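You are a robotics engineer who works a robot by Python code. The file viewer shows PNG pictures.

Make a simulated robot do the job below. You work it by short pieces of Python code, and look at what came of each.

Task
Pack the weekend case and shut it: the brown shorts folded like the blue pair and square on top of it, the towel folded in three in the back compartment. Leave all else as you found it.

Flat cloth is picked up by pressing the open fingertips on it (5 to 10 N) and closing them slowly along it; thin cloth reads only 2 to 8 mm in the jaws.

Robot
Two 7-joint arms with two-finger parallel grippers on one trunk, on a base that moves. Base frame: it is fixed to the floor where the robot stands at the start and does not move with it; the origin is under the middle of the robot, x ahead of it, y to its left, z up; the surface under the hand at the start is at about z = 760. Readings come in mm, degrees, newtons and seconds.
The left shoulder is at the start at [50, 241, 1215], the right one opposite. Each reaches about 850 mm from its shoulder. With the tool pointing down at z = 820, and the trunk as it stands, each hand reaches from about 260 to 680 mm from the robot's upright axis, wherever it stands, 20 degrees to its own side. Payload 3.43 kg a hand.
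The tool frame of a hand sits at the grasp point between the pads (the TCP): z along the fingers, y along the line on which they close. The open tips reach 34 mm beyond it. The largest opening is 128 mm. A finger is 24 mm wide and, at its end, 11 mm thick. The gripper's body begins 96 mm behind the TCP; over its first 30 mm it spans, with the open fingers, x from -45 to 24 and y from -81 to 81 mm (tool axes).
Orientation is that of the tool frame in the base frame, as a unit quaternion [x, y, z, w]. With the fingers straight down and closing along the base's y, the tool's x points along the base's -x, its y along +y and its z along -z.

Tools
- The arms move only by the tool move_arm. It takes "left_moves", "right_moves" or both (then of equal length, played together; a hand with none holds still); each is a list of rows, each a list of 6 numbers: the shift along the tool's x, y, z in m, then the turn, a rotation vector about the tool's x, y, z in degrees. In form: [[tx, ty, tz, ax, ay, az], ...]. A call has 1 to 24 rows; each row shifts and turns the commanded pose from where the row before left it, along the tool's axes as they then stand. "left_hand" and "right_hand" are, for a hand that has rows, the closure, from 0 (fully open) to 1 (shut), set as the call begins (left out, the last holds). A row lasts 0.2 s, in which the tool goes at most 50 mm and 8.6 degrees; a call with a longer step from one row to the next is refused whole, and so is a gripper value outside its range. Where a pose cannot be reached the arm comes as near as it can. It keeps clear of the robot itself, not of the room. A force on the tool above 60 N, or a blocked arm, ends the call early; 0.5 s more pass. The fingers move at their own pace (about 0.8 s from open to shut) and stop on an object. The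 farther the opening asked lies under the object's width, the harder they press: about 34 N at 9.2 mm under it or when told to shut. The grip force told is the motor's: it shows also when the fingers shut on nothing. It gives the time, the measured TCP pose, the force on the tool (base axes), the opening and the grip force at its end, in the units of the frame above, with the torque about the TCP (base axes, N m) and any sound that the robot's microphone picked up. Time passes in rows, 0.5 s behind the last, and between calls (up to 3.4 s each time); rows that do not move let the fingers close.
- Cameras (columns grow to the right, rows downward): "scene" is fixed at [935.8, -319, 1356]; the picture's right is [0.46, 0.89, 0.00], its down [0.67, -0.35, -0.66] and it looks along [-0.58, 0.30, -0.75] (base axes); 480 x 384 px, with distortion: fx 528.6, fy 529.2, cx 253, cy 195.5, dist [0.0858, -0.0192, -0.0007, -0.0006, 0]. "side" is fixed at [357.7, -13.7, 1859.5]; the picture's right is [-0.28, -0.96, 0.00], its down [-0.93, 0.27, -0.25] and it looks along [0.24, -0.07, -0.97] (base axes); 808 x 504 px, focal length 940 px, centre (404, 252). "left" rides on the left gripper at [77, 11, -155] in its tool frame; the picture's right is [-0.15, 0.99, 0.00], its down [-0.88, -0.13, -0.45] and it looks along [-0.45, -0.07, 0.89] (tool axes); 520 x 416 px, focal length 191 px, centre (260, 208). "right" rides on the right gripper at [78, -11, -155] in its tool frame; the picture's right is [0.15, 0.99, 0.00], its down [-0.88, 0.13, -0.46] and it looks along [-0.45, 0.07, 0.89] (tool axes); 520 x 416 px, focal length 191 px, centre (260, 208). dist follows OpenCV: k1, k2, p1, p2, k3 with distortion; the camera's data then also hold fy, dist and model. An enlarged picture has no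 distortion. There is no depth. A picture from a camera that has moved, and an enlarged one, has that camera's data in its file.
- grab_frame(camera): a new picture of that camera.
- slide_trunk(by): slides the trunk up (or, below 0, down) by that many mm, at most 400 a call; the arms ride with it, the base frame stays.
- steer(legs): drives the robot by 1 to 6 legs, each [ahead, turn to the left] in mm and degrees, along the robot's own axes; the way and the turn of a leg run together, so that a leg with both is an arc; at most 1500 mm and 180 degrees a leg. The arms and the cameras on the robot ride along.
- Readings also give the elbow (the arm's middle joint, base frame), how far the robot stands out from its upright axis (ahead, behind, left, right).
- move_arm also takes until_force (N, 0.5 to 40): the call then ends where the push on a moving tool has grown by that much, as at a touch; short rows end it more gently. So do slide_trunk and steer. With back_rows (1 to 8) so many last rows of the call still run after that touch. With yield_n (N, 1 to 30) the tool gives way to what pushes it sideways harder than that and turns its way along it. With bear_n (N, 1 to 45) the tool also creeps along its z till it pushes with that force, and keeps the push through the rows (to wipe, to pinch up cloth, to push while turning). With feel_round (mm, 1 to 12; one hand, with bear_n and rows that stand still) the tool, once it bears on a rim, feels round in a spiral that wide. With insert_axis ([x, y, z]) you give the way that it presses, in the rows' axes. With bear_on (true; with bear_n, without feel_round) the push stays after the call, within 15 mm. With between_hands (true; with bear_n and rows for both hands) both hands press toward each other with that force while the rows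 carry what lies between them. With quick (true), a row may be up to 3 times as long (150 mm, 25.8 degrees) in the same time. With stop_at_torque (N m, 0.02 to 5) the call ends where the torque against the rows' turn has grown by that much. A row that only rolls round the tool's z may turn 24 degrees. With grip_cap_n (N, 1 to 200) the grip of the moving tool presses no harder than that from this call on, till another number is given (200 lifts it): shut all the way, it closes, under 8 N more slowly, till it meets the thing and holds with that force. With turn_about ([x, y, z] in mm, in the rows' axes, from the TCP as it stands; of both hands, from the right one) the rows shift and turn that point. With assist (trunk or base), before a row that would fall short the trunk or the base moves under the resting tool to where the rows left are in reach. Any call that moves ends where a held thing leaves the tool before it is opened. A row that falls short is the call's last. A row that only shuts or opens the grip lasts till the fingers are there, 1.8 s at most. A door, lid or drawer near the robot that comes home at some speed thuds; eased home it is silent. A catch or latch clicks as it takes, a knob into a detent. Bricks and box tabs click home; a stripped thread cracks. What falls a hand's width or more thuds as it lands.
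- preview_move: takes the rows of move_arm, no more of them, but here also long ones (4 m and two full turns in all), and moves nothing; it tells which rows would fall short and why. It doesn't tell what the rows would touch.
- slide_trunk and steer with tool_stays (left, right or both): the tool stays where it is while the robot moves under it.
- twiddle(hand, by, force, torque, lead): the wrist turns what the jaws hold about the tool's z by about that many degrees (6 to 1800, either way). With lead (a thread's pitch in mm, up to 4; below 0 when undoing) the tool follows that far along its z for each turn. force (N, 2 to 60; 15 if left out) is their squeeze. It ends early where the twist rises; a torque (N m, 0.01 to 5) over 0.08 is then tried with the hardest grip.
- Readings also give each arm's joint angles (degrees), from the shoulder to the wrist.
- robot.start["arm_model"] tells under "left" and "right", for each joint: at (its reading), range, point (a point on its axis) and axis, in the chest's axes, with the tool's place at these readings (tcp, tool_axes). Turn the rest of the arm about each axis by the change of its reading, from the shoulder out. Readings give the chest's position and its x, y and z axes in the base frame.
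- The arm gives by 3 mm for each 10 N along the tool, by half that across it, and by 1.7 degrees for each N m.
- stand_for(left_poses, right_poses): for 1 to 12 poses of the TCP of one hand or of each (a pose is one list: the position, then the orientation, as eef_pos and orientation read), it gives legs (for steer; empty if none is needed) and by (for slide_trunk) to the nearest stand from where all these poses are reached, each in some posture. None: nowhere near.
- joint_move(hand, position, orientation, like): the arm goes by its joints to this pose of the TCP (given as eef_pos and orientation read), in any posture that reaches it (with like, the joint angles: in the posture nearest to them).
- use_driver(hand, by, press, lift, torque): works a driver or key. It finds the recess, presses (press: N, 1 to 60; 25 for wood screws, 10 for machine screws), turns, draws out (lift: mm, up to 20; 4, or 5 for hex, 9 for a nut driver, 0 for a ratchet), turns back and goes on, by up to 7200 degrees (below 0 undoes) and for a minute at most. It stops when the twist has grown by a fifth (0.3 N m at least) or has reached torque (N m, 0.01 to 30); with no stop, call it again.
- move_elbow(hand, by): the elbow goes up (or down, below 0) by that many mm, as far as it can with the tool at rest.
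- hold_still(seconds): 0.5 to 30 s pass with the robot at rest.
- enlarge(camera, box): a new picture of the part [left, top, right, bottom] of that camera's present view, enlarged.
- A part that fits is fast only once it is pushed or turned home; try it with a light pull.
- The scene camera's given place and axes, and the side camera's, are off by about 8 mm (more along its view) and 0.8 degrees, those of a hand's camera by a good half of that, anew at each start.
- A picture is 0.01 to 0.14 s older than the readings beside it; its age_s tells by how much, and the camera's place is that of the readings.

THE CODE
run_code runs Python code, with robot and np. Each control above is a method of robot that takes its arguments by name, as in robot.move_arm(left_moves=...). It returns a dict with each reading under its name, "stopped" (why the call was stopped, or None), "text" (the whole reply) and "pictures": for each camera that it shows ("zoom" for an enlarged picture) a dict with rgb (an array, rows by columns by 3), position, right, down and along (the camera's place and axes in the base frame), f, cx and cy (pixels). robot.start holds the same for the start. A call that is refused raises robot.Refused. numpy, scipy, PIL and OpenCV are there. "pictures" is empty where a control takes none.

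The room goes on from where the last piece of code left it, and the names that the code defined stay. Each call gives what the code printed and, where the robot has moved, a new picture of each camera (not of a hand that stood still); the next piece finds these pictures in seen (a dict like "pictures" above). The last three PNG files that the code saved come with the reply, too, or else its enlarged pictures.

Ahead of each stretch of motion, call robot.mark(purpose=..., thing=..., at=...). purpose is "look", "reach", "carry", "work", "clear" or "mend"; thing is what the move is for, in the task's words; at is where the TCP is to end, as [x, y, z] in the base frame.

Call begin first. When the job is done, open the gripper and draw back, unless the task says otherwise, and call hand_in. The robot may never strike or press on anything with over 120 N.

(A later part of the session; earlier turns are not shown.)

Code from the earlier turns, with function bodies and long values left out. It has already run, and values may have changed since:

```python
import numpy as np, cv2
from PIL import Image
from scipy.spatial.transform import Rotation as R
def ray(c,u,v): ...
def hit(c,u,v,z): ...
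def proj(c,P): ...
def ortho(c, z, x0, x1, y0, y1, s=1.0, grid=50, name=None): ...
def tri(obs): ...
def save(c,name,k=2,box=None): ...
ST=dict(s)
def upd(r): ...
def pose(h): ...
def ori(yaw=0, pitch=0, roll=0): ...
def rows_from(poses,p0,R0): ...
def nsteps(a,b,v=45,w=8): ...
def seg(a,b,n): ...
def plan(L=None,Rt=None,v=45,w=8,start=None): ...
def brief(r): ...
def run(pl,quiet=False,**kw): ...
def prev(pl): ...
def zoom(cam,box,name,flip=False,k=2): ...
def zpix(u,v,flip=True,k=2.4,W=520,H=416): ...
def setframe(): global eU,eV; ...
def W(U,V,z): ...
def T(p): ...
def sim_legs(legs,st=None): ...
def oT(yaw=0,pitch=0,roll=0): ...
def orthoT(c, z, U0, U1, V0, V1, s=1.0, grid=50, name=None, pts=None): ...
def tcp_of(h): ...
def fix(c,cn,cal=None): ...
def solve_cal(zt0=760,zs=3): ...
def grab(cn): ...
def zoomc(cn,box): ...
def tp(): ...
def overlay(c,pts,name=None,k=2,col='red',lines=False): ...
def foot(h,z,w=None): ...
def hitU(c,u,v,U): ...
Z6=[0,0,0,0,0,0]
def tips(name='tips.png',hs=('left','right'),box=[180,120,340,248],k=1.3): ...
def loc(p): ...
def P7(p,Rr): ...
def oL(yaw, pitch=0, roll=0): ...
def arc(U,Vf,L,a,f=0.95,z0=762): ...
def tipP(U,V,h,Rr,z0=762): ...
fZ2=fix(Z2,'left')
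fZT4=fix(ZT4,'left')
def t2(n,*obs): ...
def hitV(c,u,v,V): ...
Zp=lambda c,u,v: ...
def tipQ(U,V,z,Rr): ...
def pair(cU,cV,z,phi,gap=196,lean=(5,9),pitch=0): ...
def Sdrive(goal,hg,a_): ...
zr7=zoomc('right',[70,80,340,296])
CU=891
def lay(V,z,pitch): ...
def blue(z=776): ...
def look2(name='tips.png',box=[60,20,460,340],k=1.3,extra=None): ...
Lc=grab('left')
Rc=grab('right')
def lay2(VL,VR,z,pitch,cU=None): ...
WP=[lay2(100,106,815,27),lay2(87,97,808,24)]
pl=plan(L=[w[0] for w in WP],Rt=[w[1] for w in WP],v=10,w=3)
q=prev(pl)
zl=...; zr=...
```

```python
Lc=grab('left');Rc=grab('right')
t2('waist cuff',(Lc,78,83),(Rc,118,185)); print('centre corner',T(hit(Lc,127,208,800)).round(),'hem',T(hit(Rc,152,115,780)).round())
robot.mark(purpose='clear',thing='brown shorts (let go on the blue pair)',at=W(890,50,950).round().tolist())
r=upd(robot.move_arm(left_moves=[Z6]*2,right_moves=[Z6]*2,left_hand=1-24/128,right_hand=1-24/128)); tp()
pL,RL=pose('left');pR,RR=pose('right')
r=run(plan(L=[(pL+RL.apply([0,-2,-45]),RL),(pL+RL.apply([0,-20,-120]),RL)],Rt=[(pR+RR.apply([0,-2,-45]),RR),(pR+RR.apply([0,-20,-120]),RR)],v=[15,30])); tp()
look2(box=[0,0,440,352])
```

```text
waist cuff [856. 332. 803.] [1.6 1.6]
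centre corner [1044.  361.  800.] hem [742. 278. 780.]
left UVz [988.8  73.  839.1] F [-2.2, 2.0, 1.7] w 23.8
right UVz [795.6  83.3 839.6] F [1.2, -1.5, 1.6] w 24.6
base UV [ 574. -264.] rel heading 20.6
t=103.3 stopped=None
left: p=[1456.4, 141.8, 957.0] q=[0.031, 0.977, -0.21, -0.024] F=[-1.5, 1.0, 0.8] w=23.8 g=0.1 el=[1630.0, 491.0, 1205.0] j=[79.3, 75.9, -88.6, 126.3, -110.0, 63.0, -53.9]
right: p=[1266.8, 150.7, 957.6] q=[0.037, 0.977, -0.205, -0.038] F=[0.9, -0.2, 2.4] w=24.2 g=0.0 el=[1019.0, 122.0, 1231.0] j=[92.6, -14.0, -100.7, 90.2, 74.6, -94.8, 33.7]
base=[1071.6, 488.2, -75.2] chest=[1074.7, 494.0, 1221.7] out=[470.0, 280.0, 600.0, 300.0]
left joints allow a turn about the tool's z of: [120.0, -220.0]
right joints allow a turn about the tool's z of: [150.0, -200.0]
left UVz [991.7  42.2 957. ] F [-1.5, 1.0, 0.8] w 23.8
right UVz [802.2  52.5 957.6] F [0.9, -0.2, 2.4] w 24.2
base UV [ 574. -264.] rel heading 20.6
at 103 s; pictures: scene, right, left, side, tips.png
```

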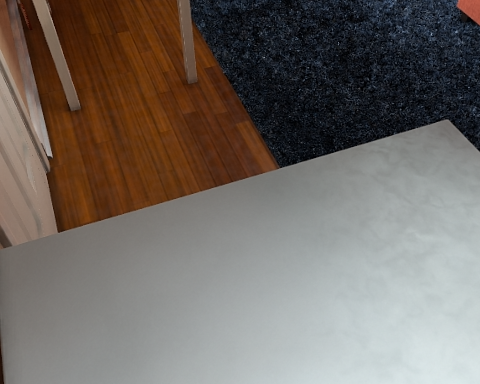

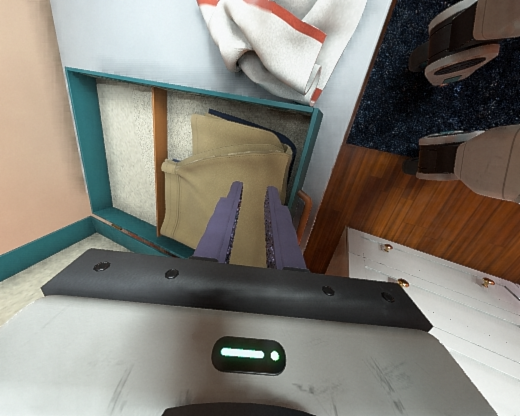

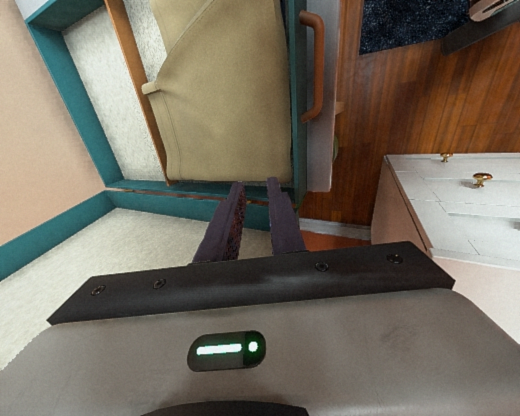

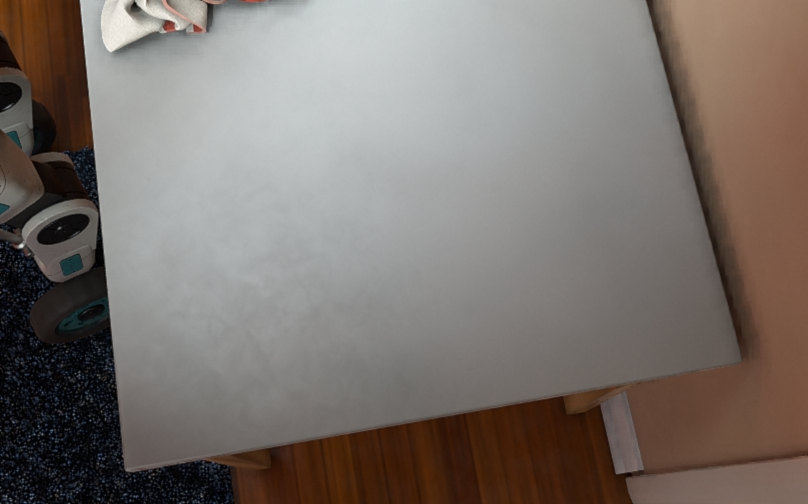

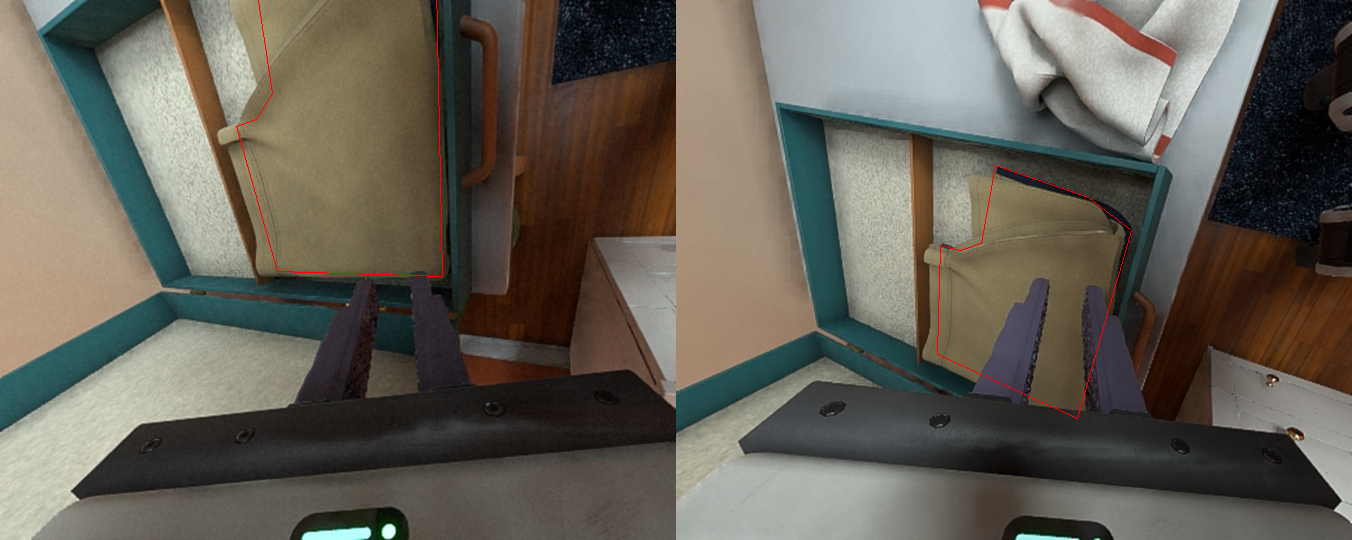

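```python
zl8=zoomc('left',[100,0,350,200]); zr8=zoomc('right',[120,80,350,264]); L8=grab('left');R8=grab('right')
bp=[(1033,337),(842,332),(841,295),(822,260),(724,246),(737,120),(760,63),(1033,70)]
a=orthoT(zl8,792,680,1080,20,400,1.6,pts=bp); b=orthoT(zr8,792,680,1080,20,400,1.6,pts=bp)
Image.fromarray(np.hstack([np.array(a),np.array(b)])).save('o.png')
save(zl8,'za.png',2.2); save(zr8,'zb.png',2.2)
```

```text
at 103 s; pictures: o.png, za.png, zb.png
```

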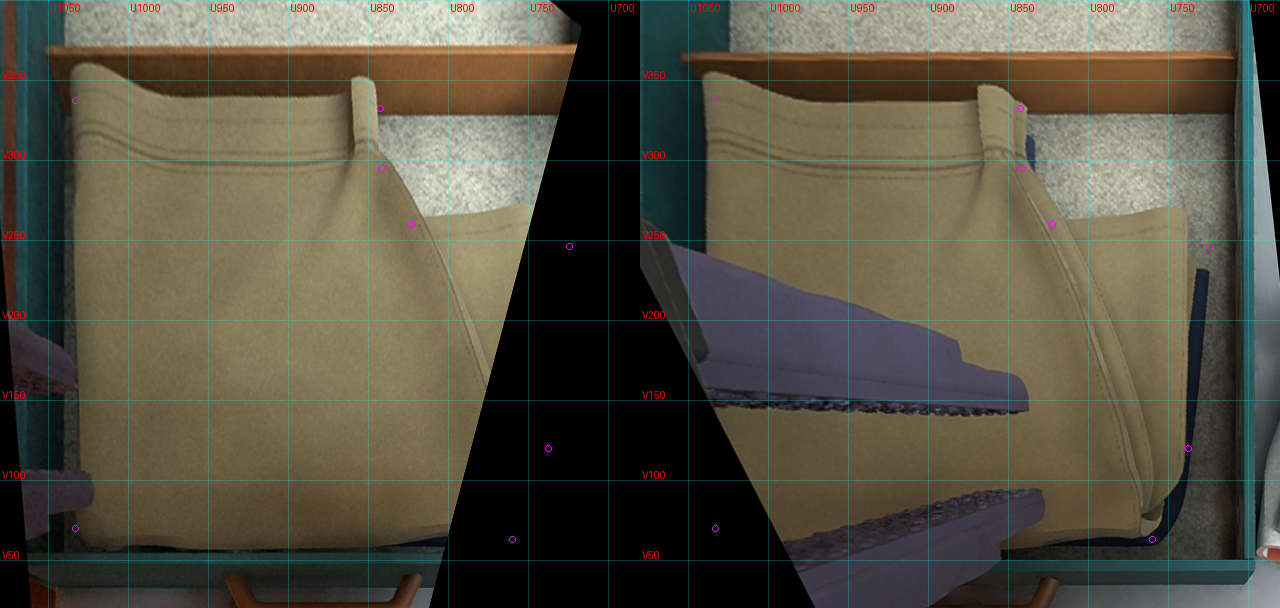

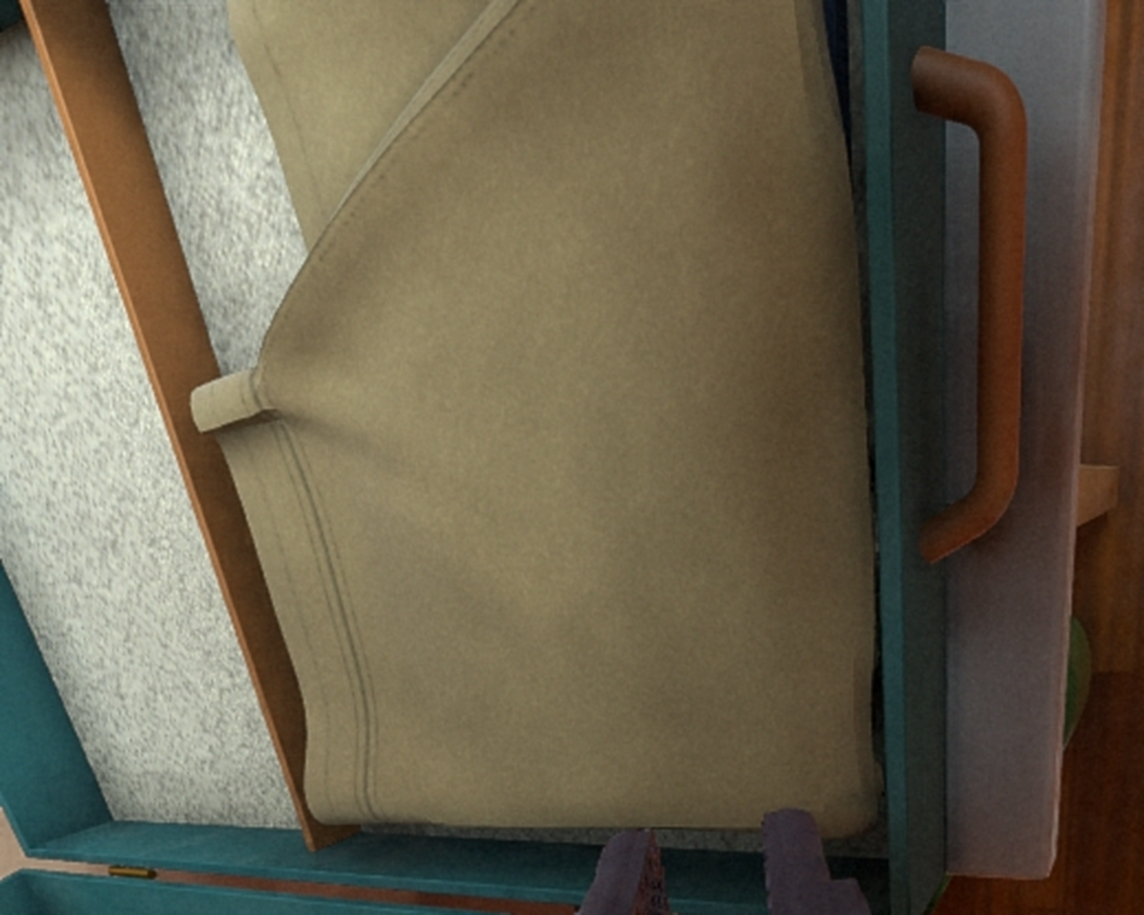

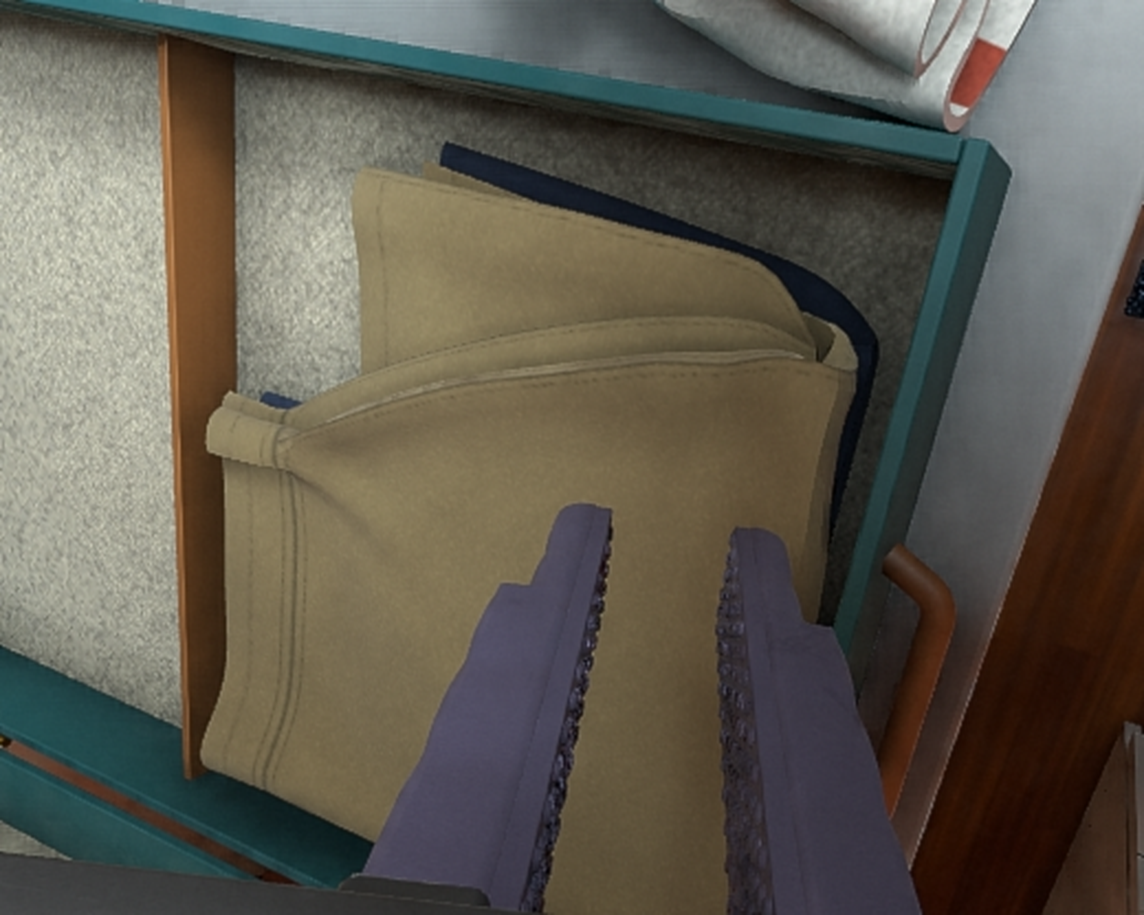

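```python
zt8=zoomc('right',[190,0,380,120]); save(zt8,'za.png',2.2)
t2('C1',Zp(fZT4,549,811),Zp(fZ2,284,652),(R8,326,35))
t2('C1 band inner',Zp(fZT4,516,806),Zp(fZ2,288,635),(R8,322,42))
t2('far tip',Zp(fZT4,708,45),Zp(fZ2,1048,866))
t2('short edge first fold',Zp(fZT4,312,803),Zp(fZ2,315,535))
t2('loop top',Zp(fZT4,707,540),Zp(fZ2,470,682))
t2('C2 fold',Zp(fZT4,792,398),Zp(fZ2,592,915))
Image.fromarray(zr7['rgb']).crop((250,0,520,170)).resize((1080,680),Image.LANCZOS).save('zb.png')
```

```text
C1 [614.  60. 794.] [0.4 0.2 0.2]
C1 band inner [622.  62. 795.] [1.3 1.3 0.7]
far tip [562. 289. 768.] [0.1 0.1]
short edge first fold [681.  70. 792.] [2.1 2.1]
loop top [563. 120. 823.] [4.1 4.1]
C2 fold [540. 156. 765.] [2. 2.]
at 103 s; pictures: za.png, zb.png
```

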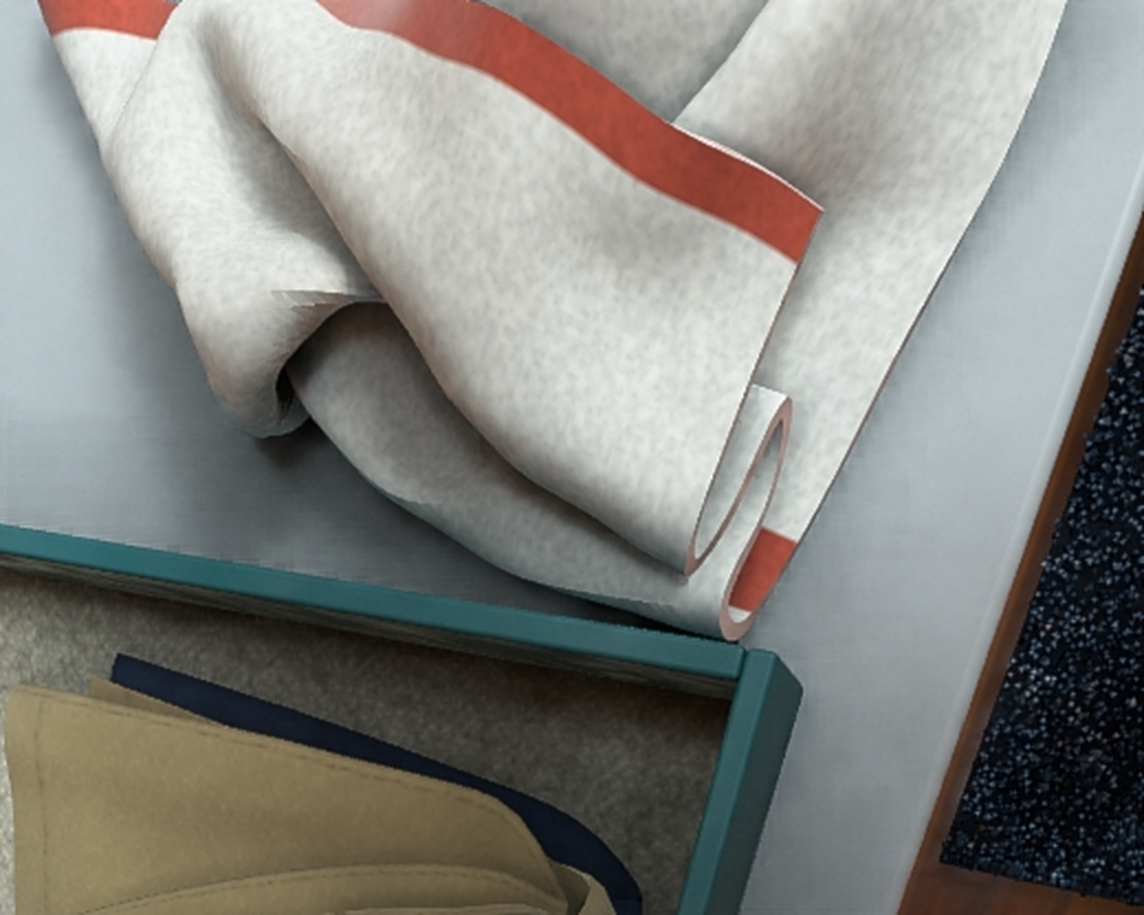

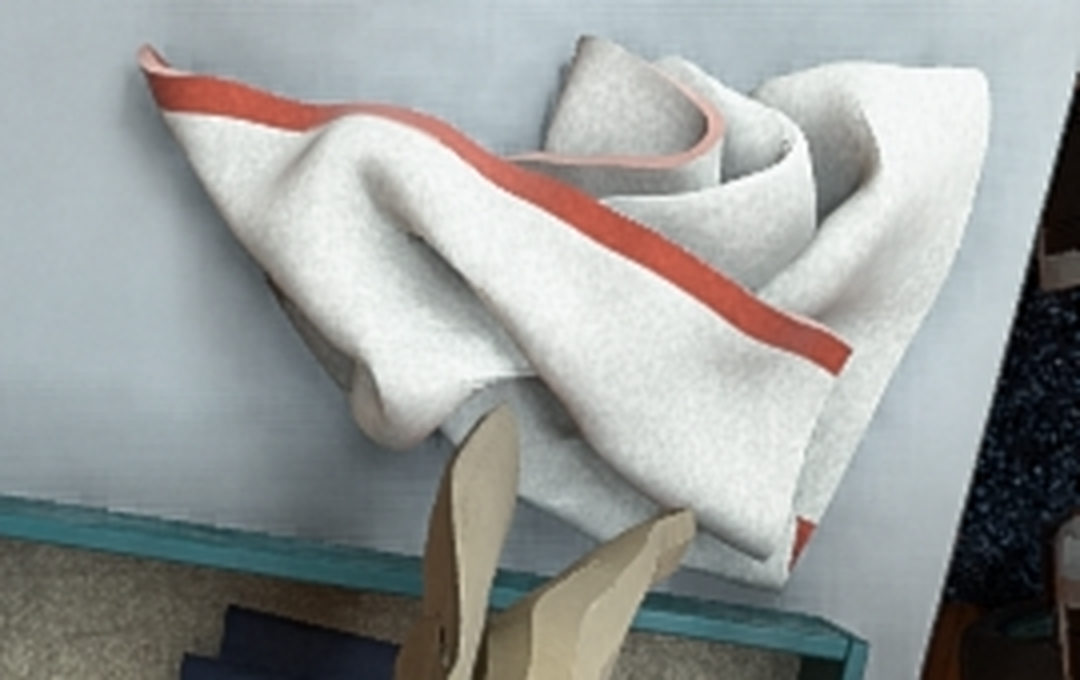

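```python
robot.mark(purpose='reach',thing='towel (top corner)',at=W(626,60,810).round().tolist())
r=upd(robot.steer(legs=[[-120,-35.6]])); brief(r); tp()
R9=grab('right');L9=grab('left')
uv=proj(R9,W(600,110,780)); print(uv, proj(L9,W(600,110,780)))
```

```text
t=105.6 stopped=None
left: p=[1185.5, 104.3, 956.3] q=[0.329, 0.921, -0.192, -0.086] F=[-0.1, 1.3, 1.9] w=23.8 g=0.0 el=[1530.0, 286.0, 1204.0] j=[79.1, 75.8, -88.6, 126.3, -110.1, 63.0, -53.9]
right: p=[1036.8, 221.5, 957.5] q=[0.334, 0.919, -0.183, -0.1] F=[0.4, -0.5, 2.2] w=24.2 g=0.1 el=[820.0, 343.0, 1231.0] j=[92.5, -14.1, -100.7, 90.0, 74.5, -94.8, 33.6]
base=[1084.1, 612.6, -111.1] chest=[1080.8, 612.9, 1221.7] out=[470.0, 280.0, 600.0, 300.0]
left UVz [726.  106.9 956.3] F [-0.1, 1.3, 1.9] w 23.8
right UVz [566.2   5.3 957.5] F [0.4, -0.5, 2.2] w 24.2
base UV [ 574. -389.] rel heading -15.3
[253.03654636 210.16881623] [253.34616836  94.02751727]
at 106 s; pictures: scene, right, left, side
```

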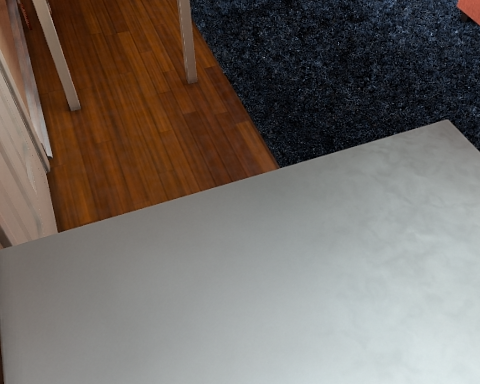

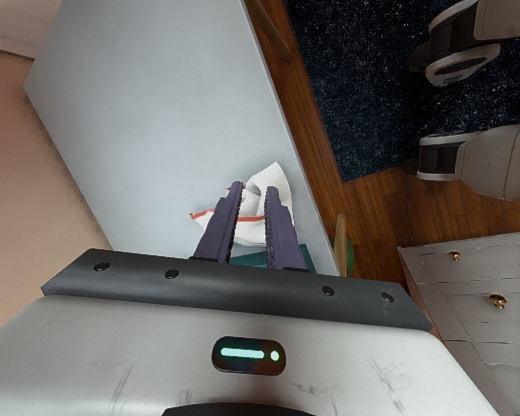

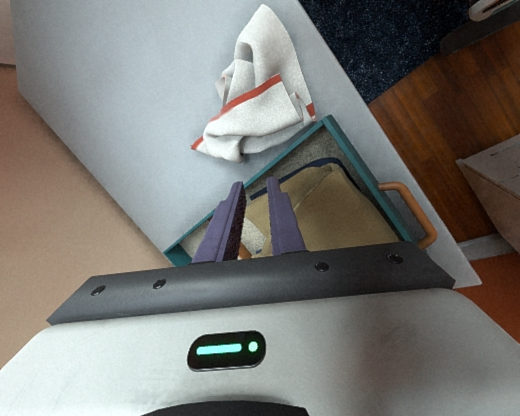

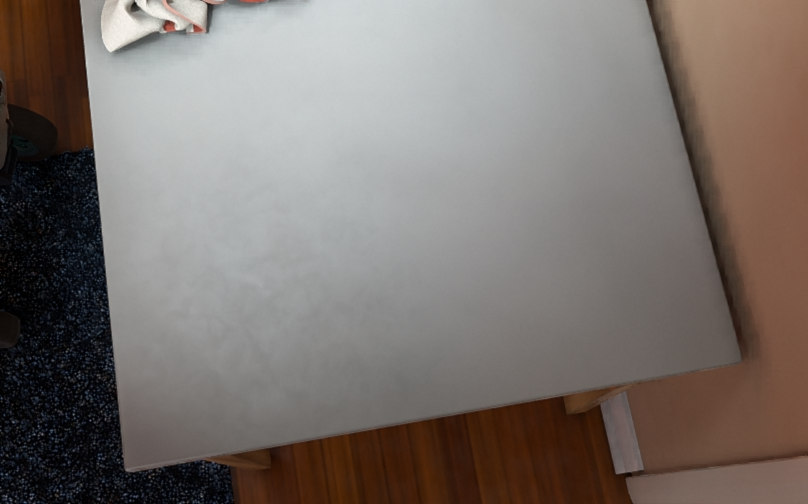

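```python
zl9=zoomc('left',[170,0,340,170])
OS=oL(90,45)
pl=plan(L=[tipQ(626,18,848,OS)],Rt=[tipQ(425,40,880,oL(90,8))]); q=prev(pl)
if 'every row' in q['text']:
    r=run(pl,left_hand=1-45/128,right_hand=1-60/128); tp()
    zl=zoomc('left',[150,90,370,266]); save(zl,'za.png',2.2)
    Rc=grab('right'); u,v=proj(Rc,W(570,60,780)); zr=zoomc('right',[u-70,v-56,u+70,v+56]); save(zr,'zb.png',2.2)
    save(zl9,'zc.png',2)
```

```text
every row is in reach
t=107.9 stopped=None
left: p=[1097.3, 225.6, 872.0] q=[0.049, 0.923, -0.382, -0.02] F=[-0.6, 0.2, 2.8] w=44.5 g=0.1 el=[1318.0, 185.0, 1120.0] j=[72.4, 28.7, -121.1, 136.8, -163.7, 107.6, 41.0]
right: p=[893.6, 206.3, 913.4] q=[0.051, 0.996, -0.072, -0.003] F=[-0.6, -1.0, 1.3] w=60.5 g=0.0 el=[652.0, 405.0, 1205.0] j=[88.9, 19.4, -101.0, 100.0, 79.2, -75.6, -22.6]
base=[1084.2, 612.9, -111.1] chest=[1081.0, 612.9, 1214.8] out=[500.0, 280.0, 440.0, 380.0]
left joints allow a turn about the tool's z of: [250.0, -130.0]
right joints allow a turn about the tool's z of: [200.0, -150.0]
left UVz [626.   -4.9 872. ] F [-0.6, 0.2, 2.8] w 44.5
right UVz [425.3  34.9 913.4] F [-0.6, -1.0, 1.3] w 60.5
base UV [ 574. -389.] rel heading -15.3
at 108 s; pictures: scene, right, left, side, za.png, zb.png, zc.png
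```

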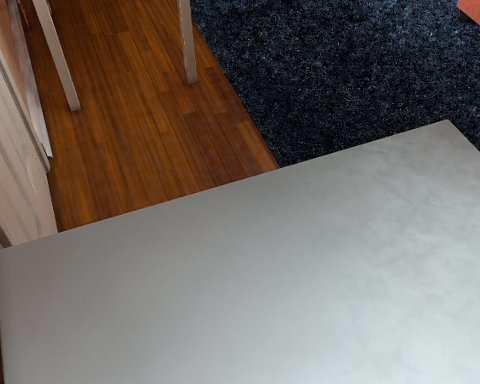

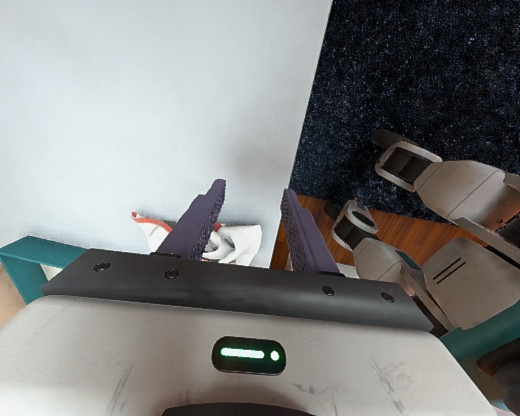

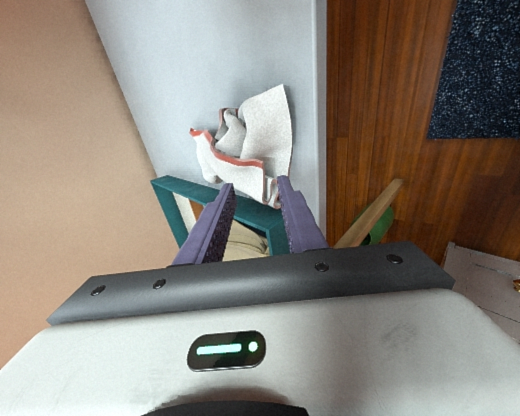

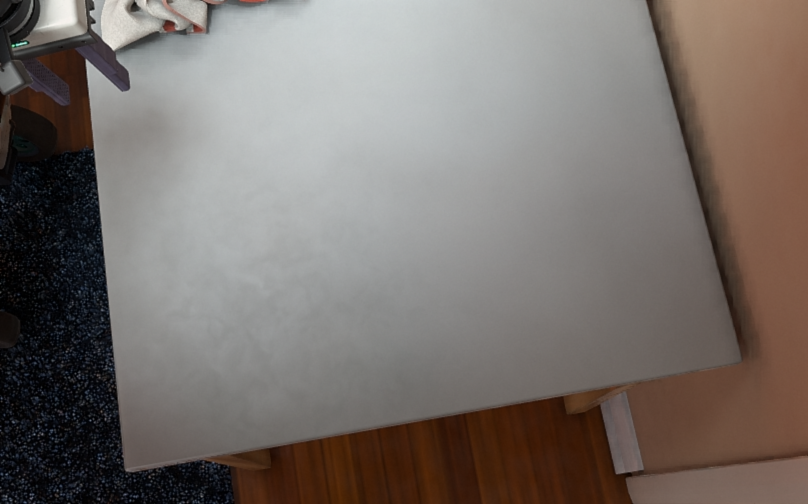

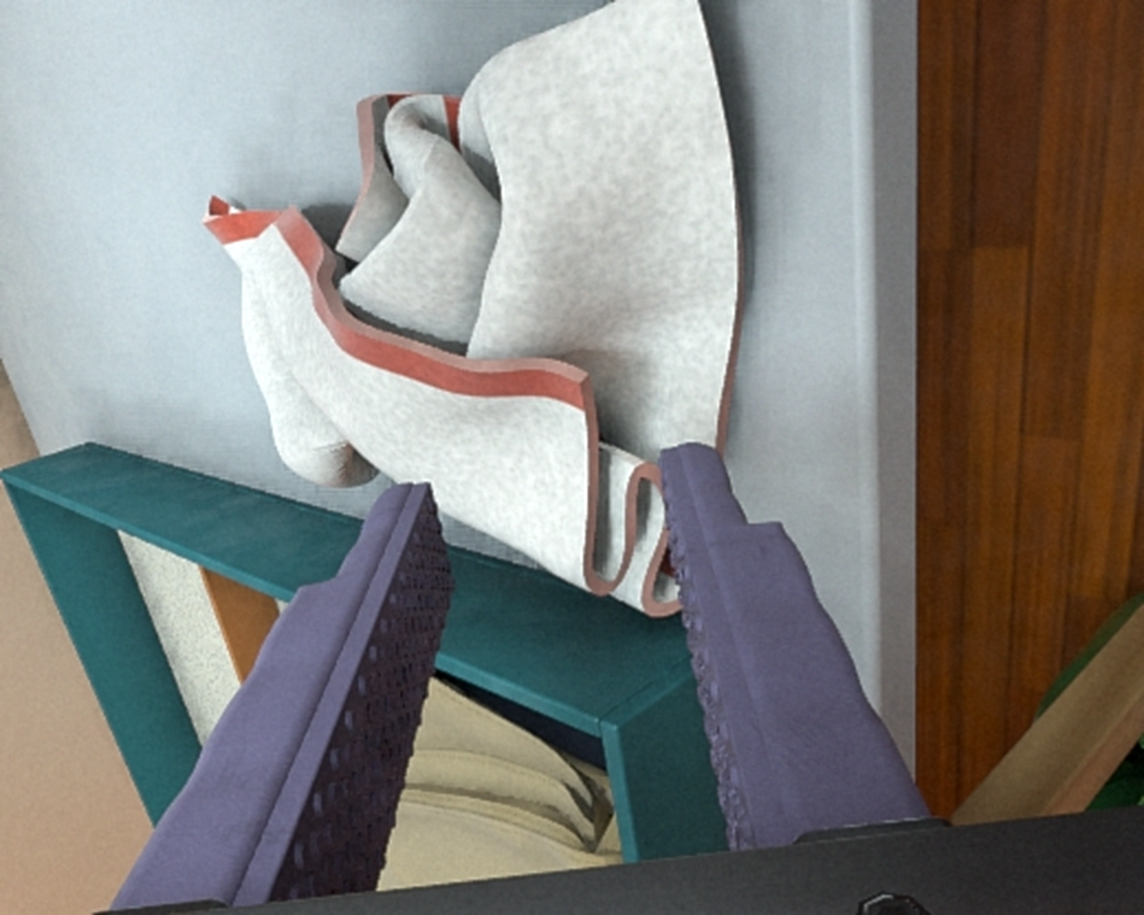

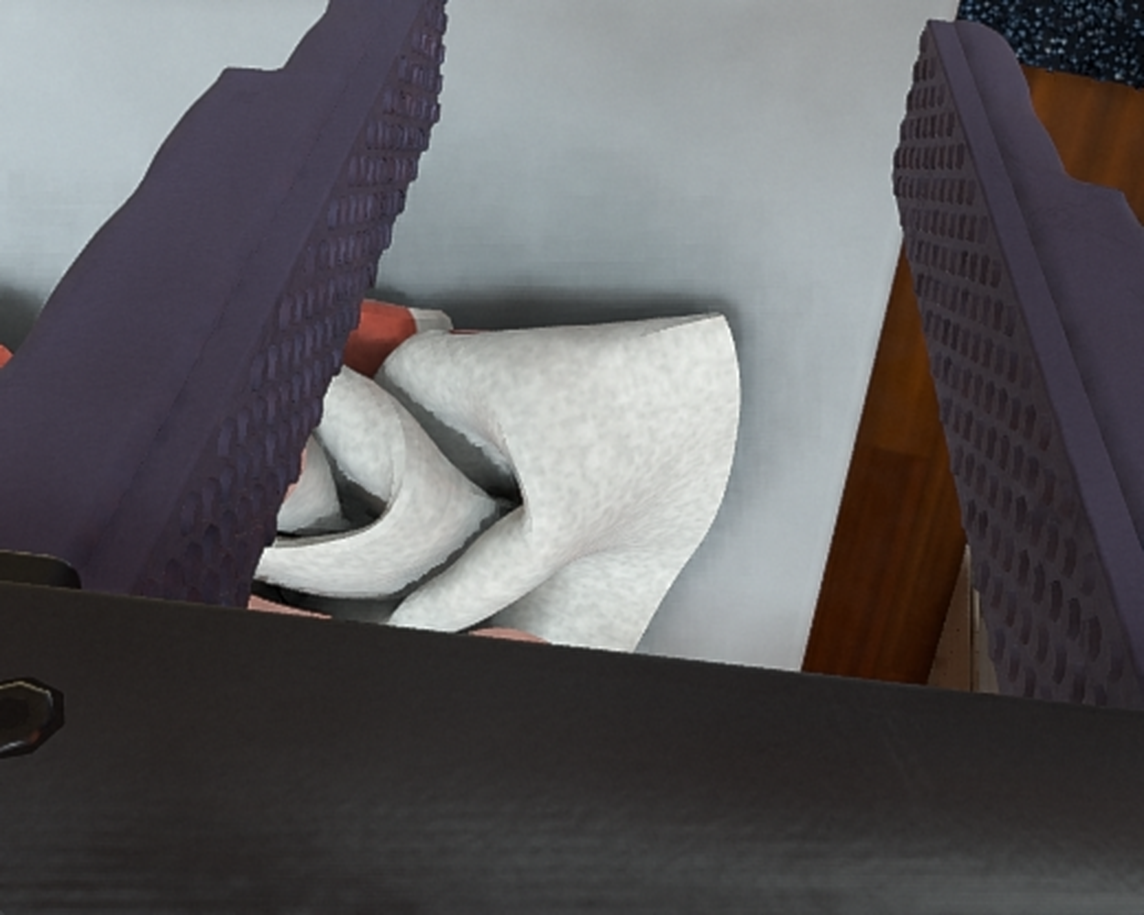

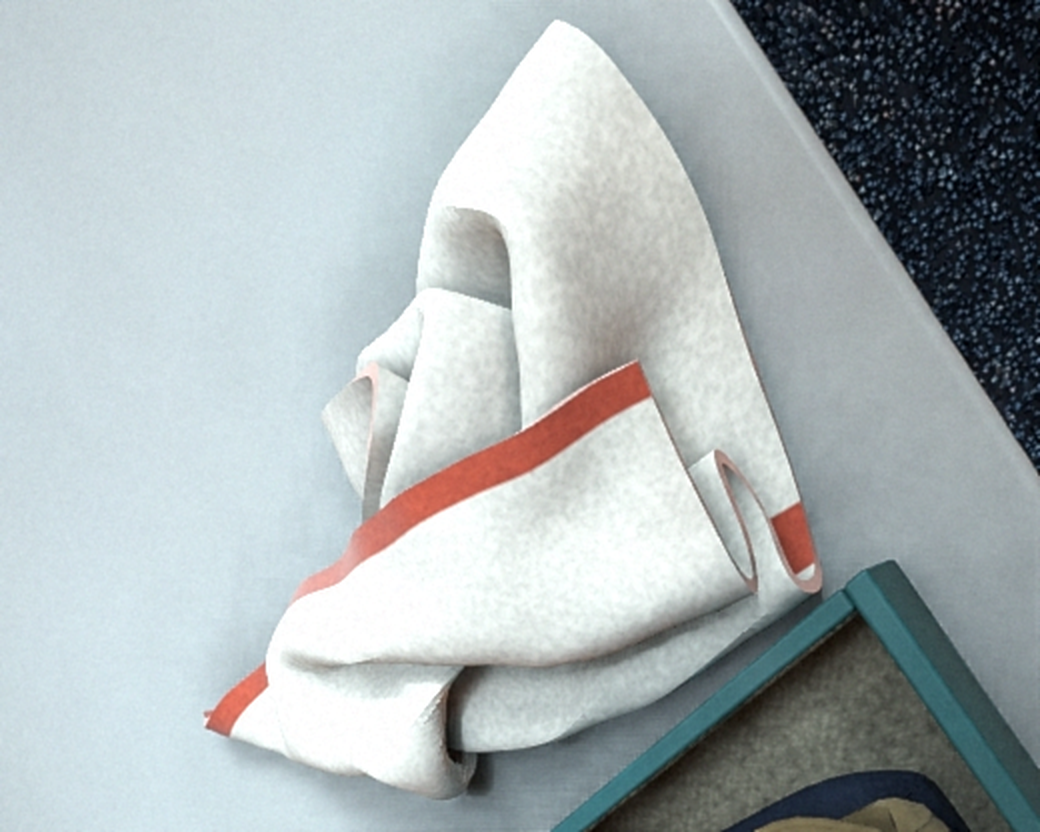

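```python
t2('C1',(zl,584/2.2,372/2.2),(zl9,638/2,362/2),Zp(fZT4,549,811))
t2('zig2',(zl,648/2.2,463/2.2),(zl9,720/2,452/2))
t2('C2',(zl,212/2.2,198/2.2),(zl9,205/2,714/2),Zp(fZT4,708,45))
az=30; av=np.array([np.sin(np.radians(az)),np.cos(np.radians(az))])
OS=R.from_euler('z',az,degrees=True)*oL(90,52)
m=np.array([614,60])+av*21; G1=tipQ(m[0],m[1],790,OS)
pre=(G1[0]+OS.apply([0,0,-50]),OS)
RP=tipQ(430,190,930,oL(90,12))
pl=plan(L=[pre,G1],Rt=[RP,RP],v=[30,15]); q=prev(pl)
```

```text
C1 [614.  60. 795.] [0.7 0.7 0.5]
zig2 [645.  59. 777.] [0. 0.]
C2 [562. 289. 769.] [0.5 0.3 0.7]
every row is in reach
at 108 s; pictures: scene, side
```

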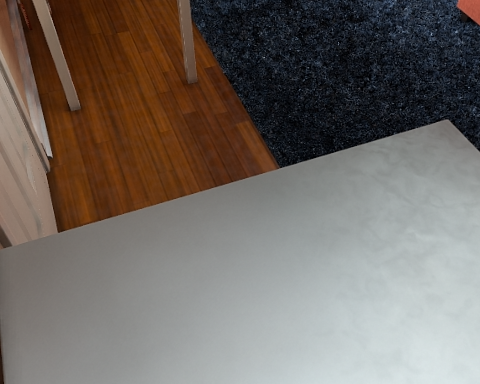

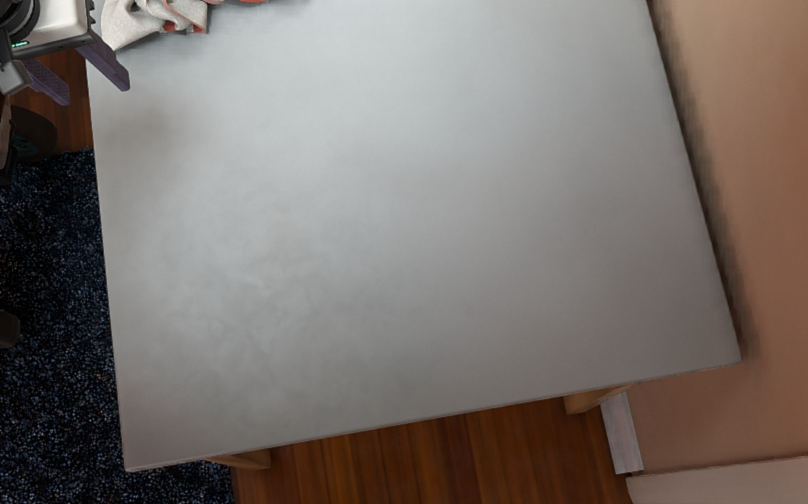

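```python
G1=tipQ(m[0],m[1],794,OS); pre=(G1[0]+OS.apply([0,0,-45]),OS)
r=run(plan(L=[pre,G1],Rt=[RP,RP],v=[30,15])); tp()
save(zoomc('left',[180,110,340,238]),'za.png',2)
```

```text
t=110.3 stopped=None
left: p=[1076.9, 167.9, 814.3] q=[-0.19, 0.879, -0.428, 0.093] F=[-1.5, 0.9, 1.6] w=44.5 g=0.1 el=[1198.0, 193.0, 1135.0] j=[77.3, 6.4, -128.5, 103.2, -135.7, 104.2, 68.5]
right: p=[883.5, 58.3, 962.8] q=[0.05, 0.994, -0.102, -0.004] F=[-0.1, -1.5, 1.6] w=60.5 g=0.1 el=[731.0, 362.0, 1217.0] j=[90.8, 2.8, -95.9, 59.5, 85.8, -76.5, -47.6]
base=[1084.2, 612.8, -111.1] chest=[1081.0, 612.9, 1214.9] out=[640.0, 280.0, 320.0, 300.0]
left joints allow a turn about the tool's z of: [250.0, -120.0]
right joints allow a turn about the tool's z of: [220.0, -120.0]
left UVz [611.5  54.6 814.3] F [-1.5, 0.9, 1.6] w 44.5
right UVz [430.2 183.2 962.8] F [-0.1, -1.5, 1.6] w 60.5
base UV [ 574. -389.] rel heading -15.3
at 110 s; pictures: scene, right, left, side, za.png
```

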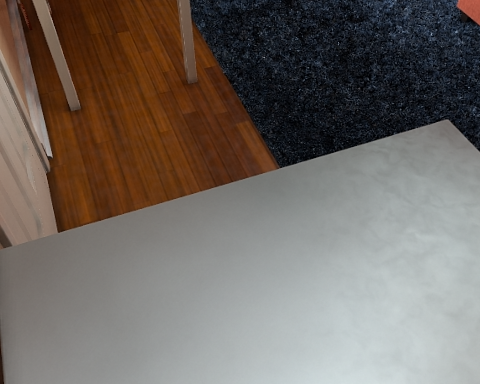

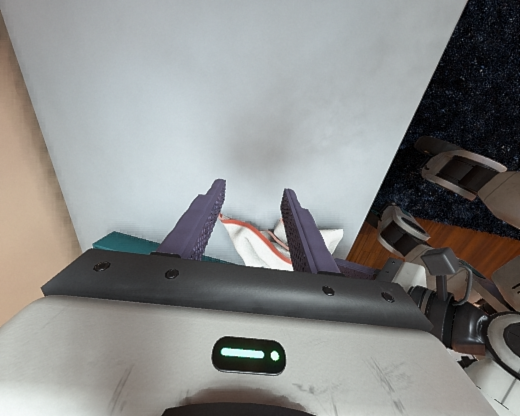

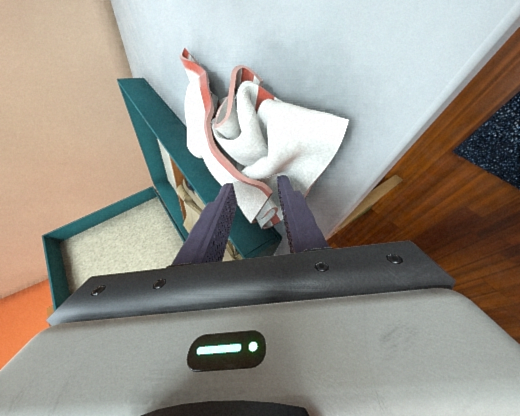

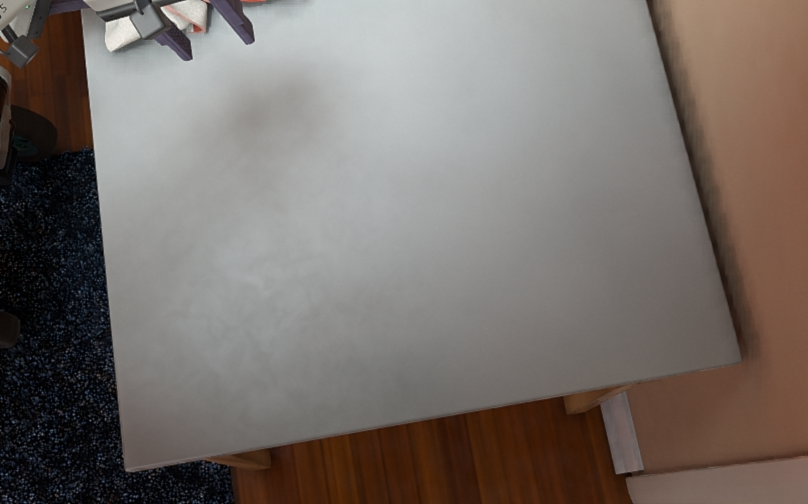

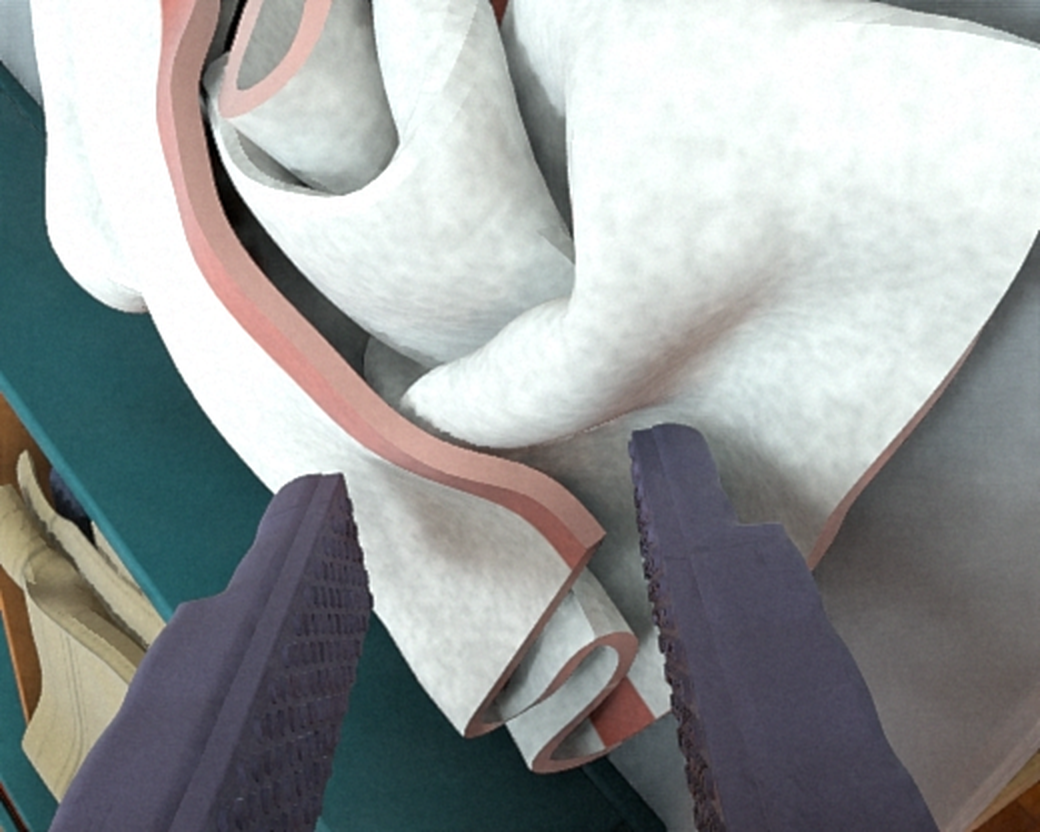

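```python
robot.mark(purpose='work',thing='towel (grip the top corner)',at=G1[0].round().tolist())
p,Rr=pose('left'); adv=np.array(list(av[0]*eU+av[1]*eV)+[0])*4+[0,0,1]
rows=rows_from([(p+adv*t,Rr) for t in(.5,1,1,1)],p,Rr)
r=upd(robot.move_arm(left_moves=rows,left_hand=1)); tp()
save(zoomc('left',[180,110,340,238]),'za.png',2)
```

```text
left UVz [613.1  58.1 815.6] F [-1.3, 1.5, 2.4] w 3.5
right UVz [430.1 183.1 962.8] F [-0.1, -1.5, 1.8] w 60.5
base UV [ 574. -389.] rel heading -15.3
at 111 s; pictures: scene, left, side, za.png
```

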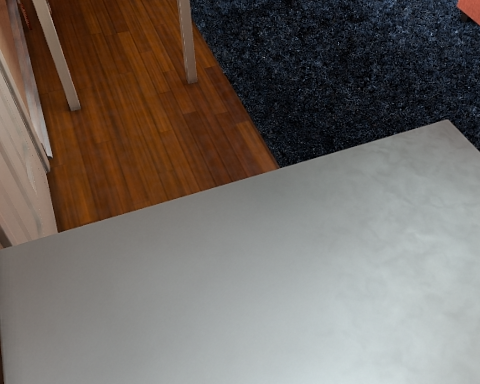

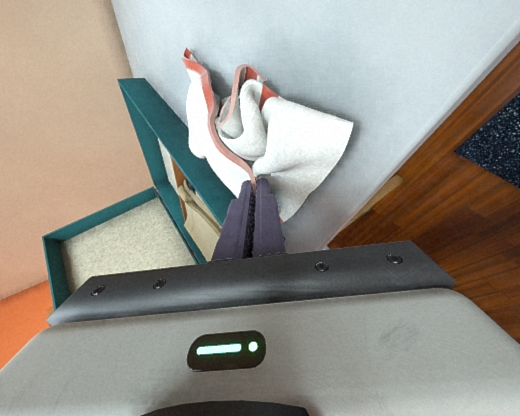

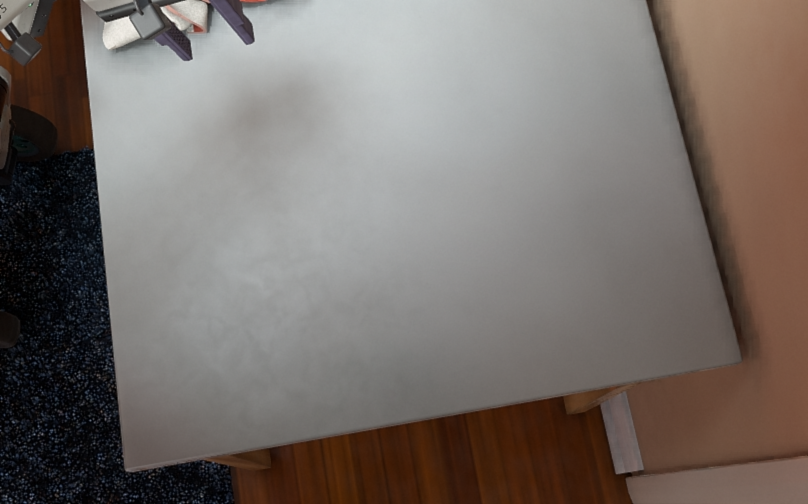

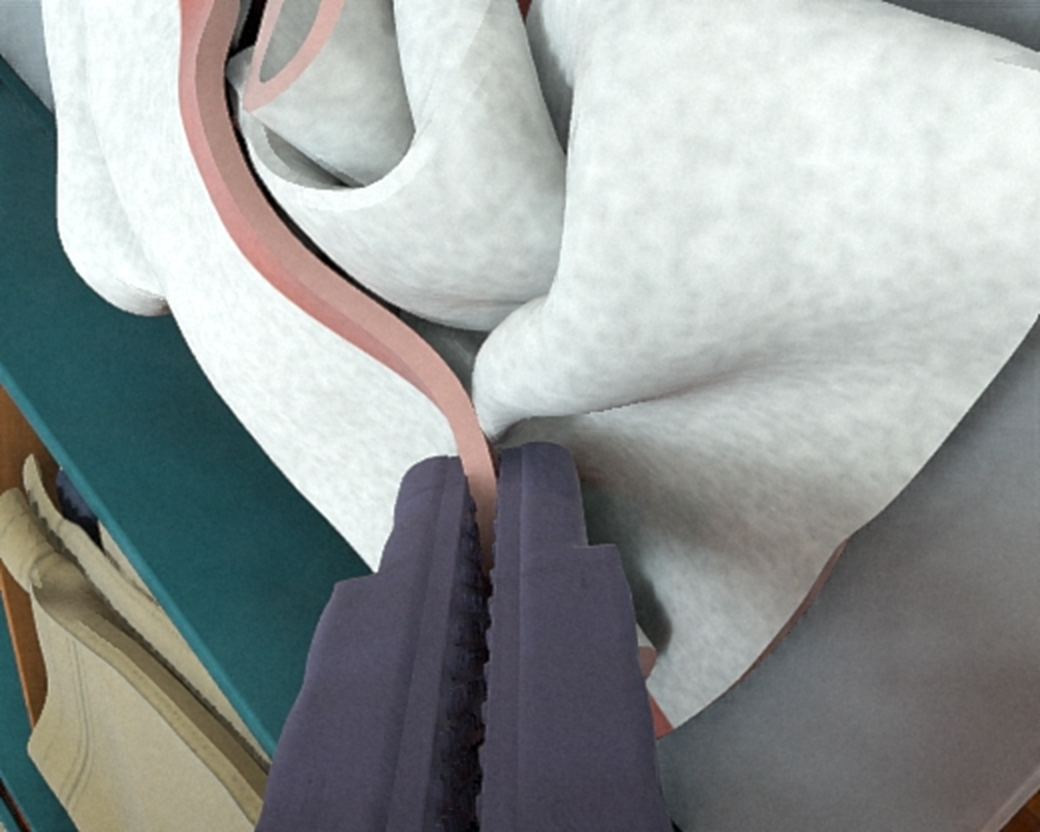

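```python
def oA(az,pitch,yaw,roll=0): return R.from_euler('z',az,degrees=True)*oL(yaw,pitch,roll)
Lw=[tipQ(615,90,870,oA(22,50,90)),tipQ(560,120,1000,oA(5,48,90)),tipQ(480,130,1130,oA(-8,45,90)),tipQ(440,130,1210,oA(-15,45,90))]
Rw=[tipQ(390,170,935,oA(15,18,78)),tipQ(310,130,945,oA(30,32,55)),tipQ(250,90,950,oA(42,48,25)),tipQ(230,70,950,oA(50,58,0))]
pl=plan(L=Lw,Rt=Rw,v=30); q=prev(pl)
if 'every row' in q['text']:
    robot.mark(purpose='work',thing='towel (lift it by the corner to open it out)',at=Lw[-1][0].round().tolist())
    r=run(pl,right_hand=1-70/128); tp()
```

```text
every row is in reach
t=115.1 stopped=None
left: p=[908.7, 132.9, 1234.4] q=[0.166, 0.908, -0.379, -0.071] F=[-1.9, 1.1, 1.2] w=2.7 g=34.3 el=[1260.0, 219.0, 1383.0] j=[123.3, 16.3, -91.3, 102.2, -102.3, 88.0, -3.4]
right: p=[676.0, 210.8, 969.1] q=[0.339, 0.806, -0.189, 0.447] F=[0.0, -1.5, 0.3] w=70.2 g=0.0 el=[533.0, 648.0, 1160.0] j=[61.8, 69.2, -76.5, 94.8, 134.0, -41.6, -70.7]
base=[1084.2, 612.8, -111.1] chest=[1081.2, 612.7, 1216.8] out=[580.0, 280.0, 360.0, 590.0]
left joints allow a turn about the tool's z of: [170.0, -180.0]
right joints allow a turn about the tool's z of: [260.0, -110.0]
left UVz [ 447.7  106.4 1234.4] F [-1.9, 1.1, 1.2] w 2.7
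right UVz [208.4  52.4 969.1] F [0.0, -1.5, 0.3] w 70.2
base UV [ 574. -389.] rel heading -15.3
at 115 s; pictures: scene, right, left, side
```

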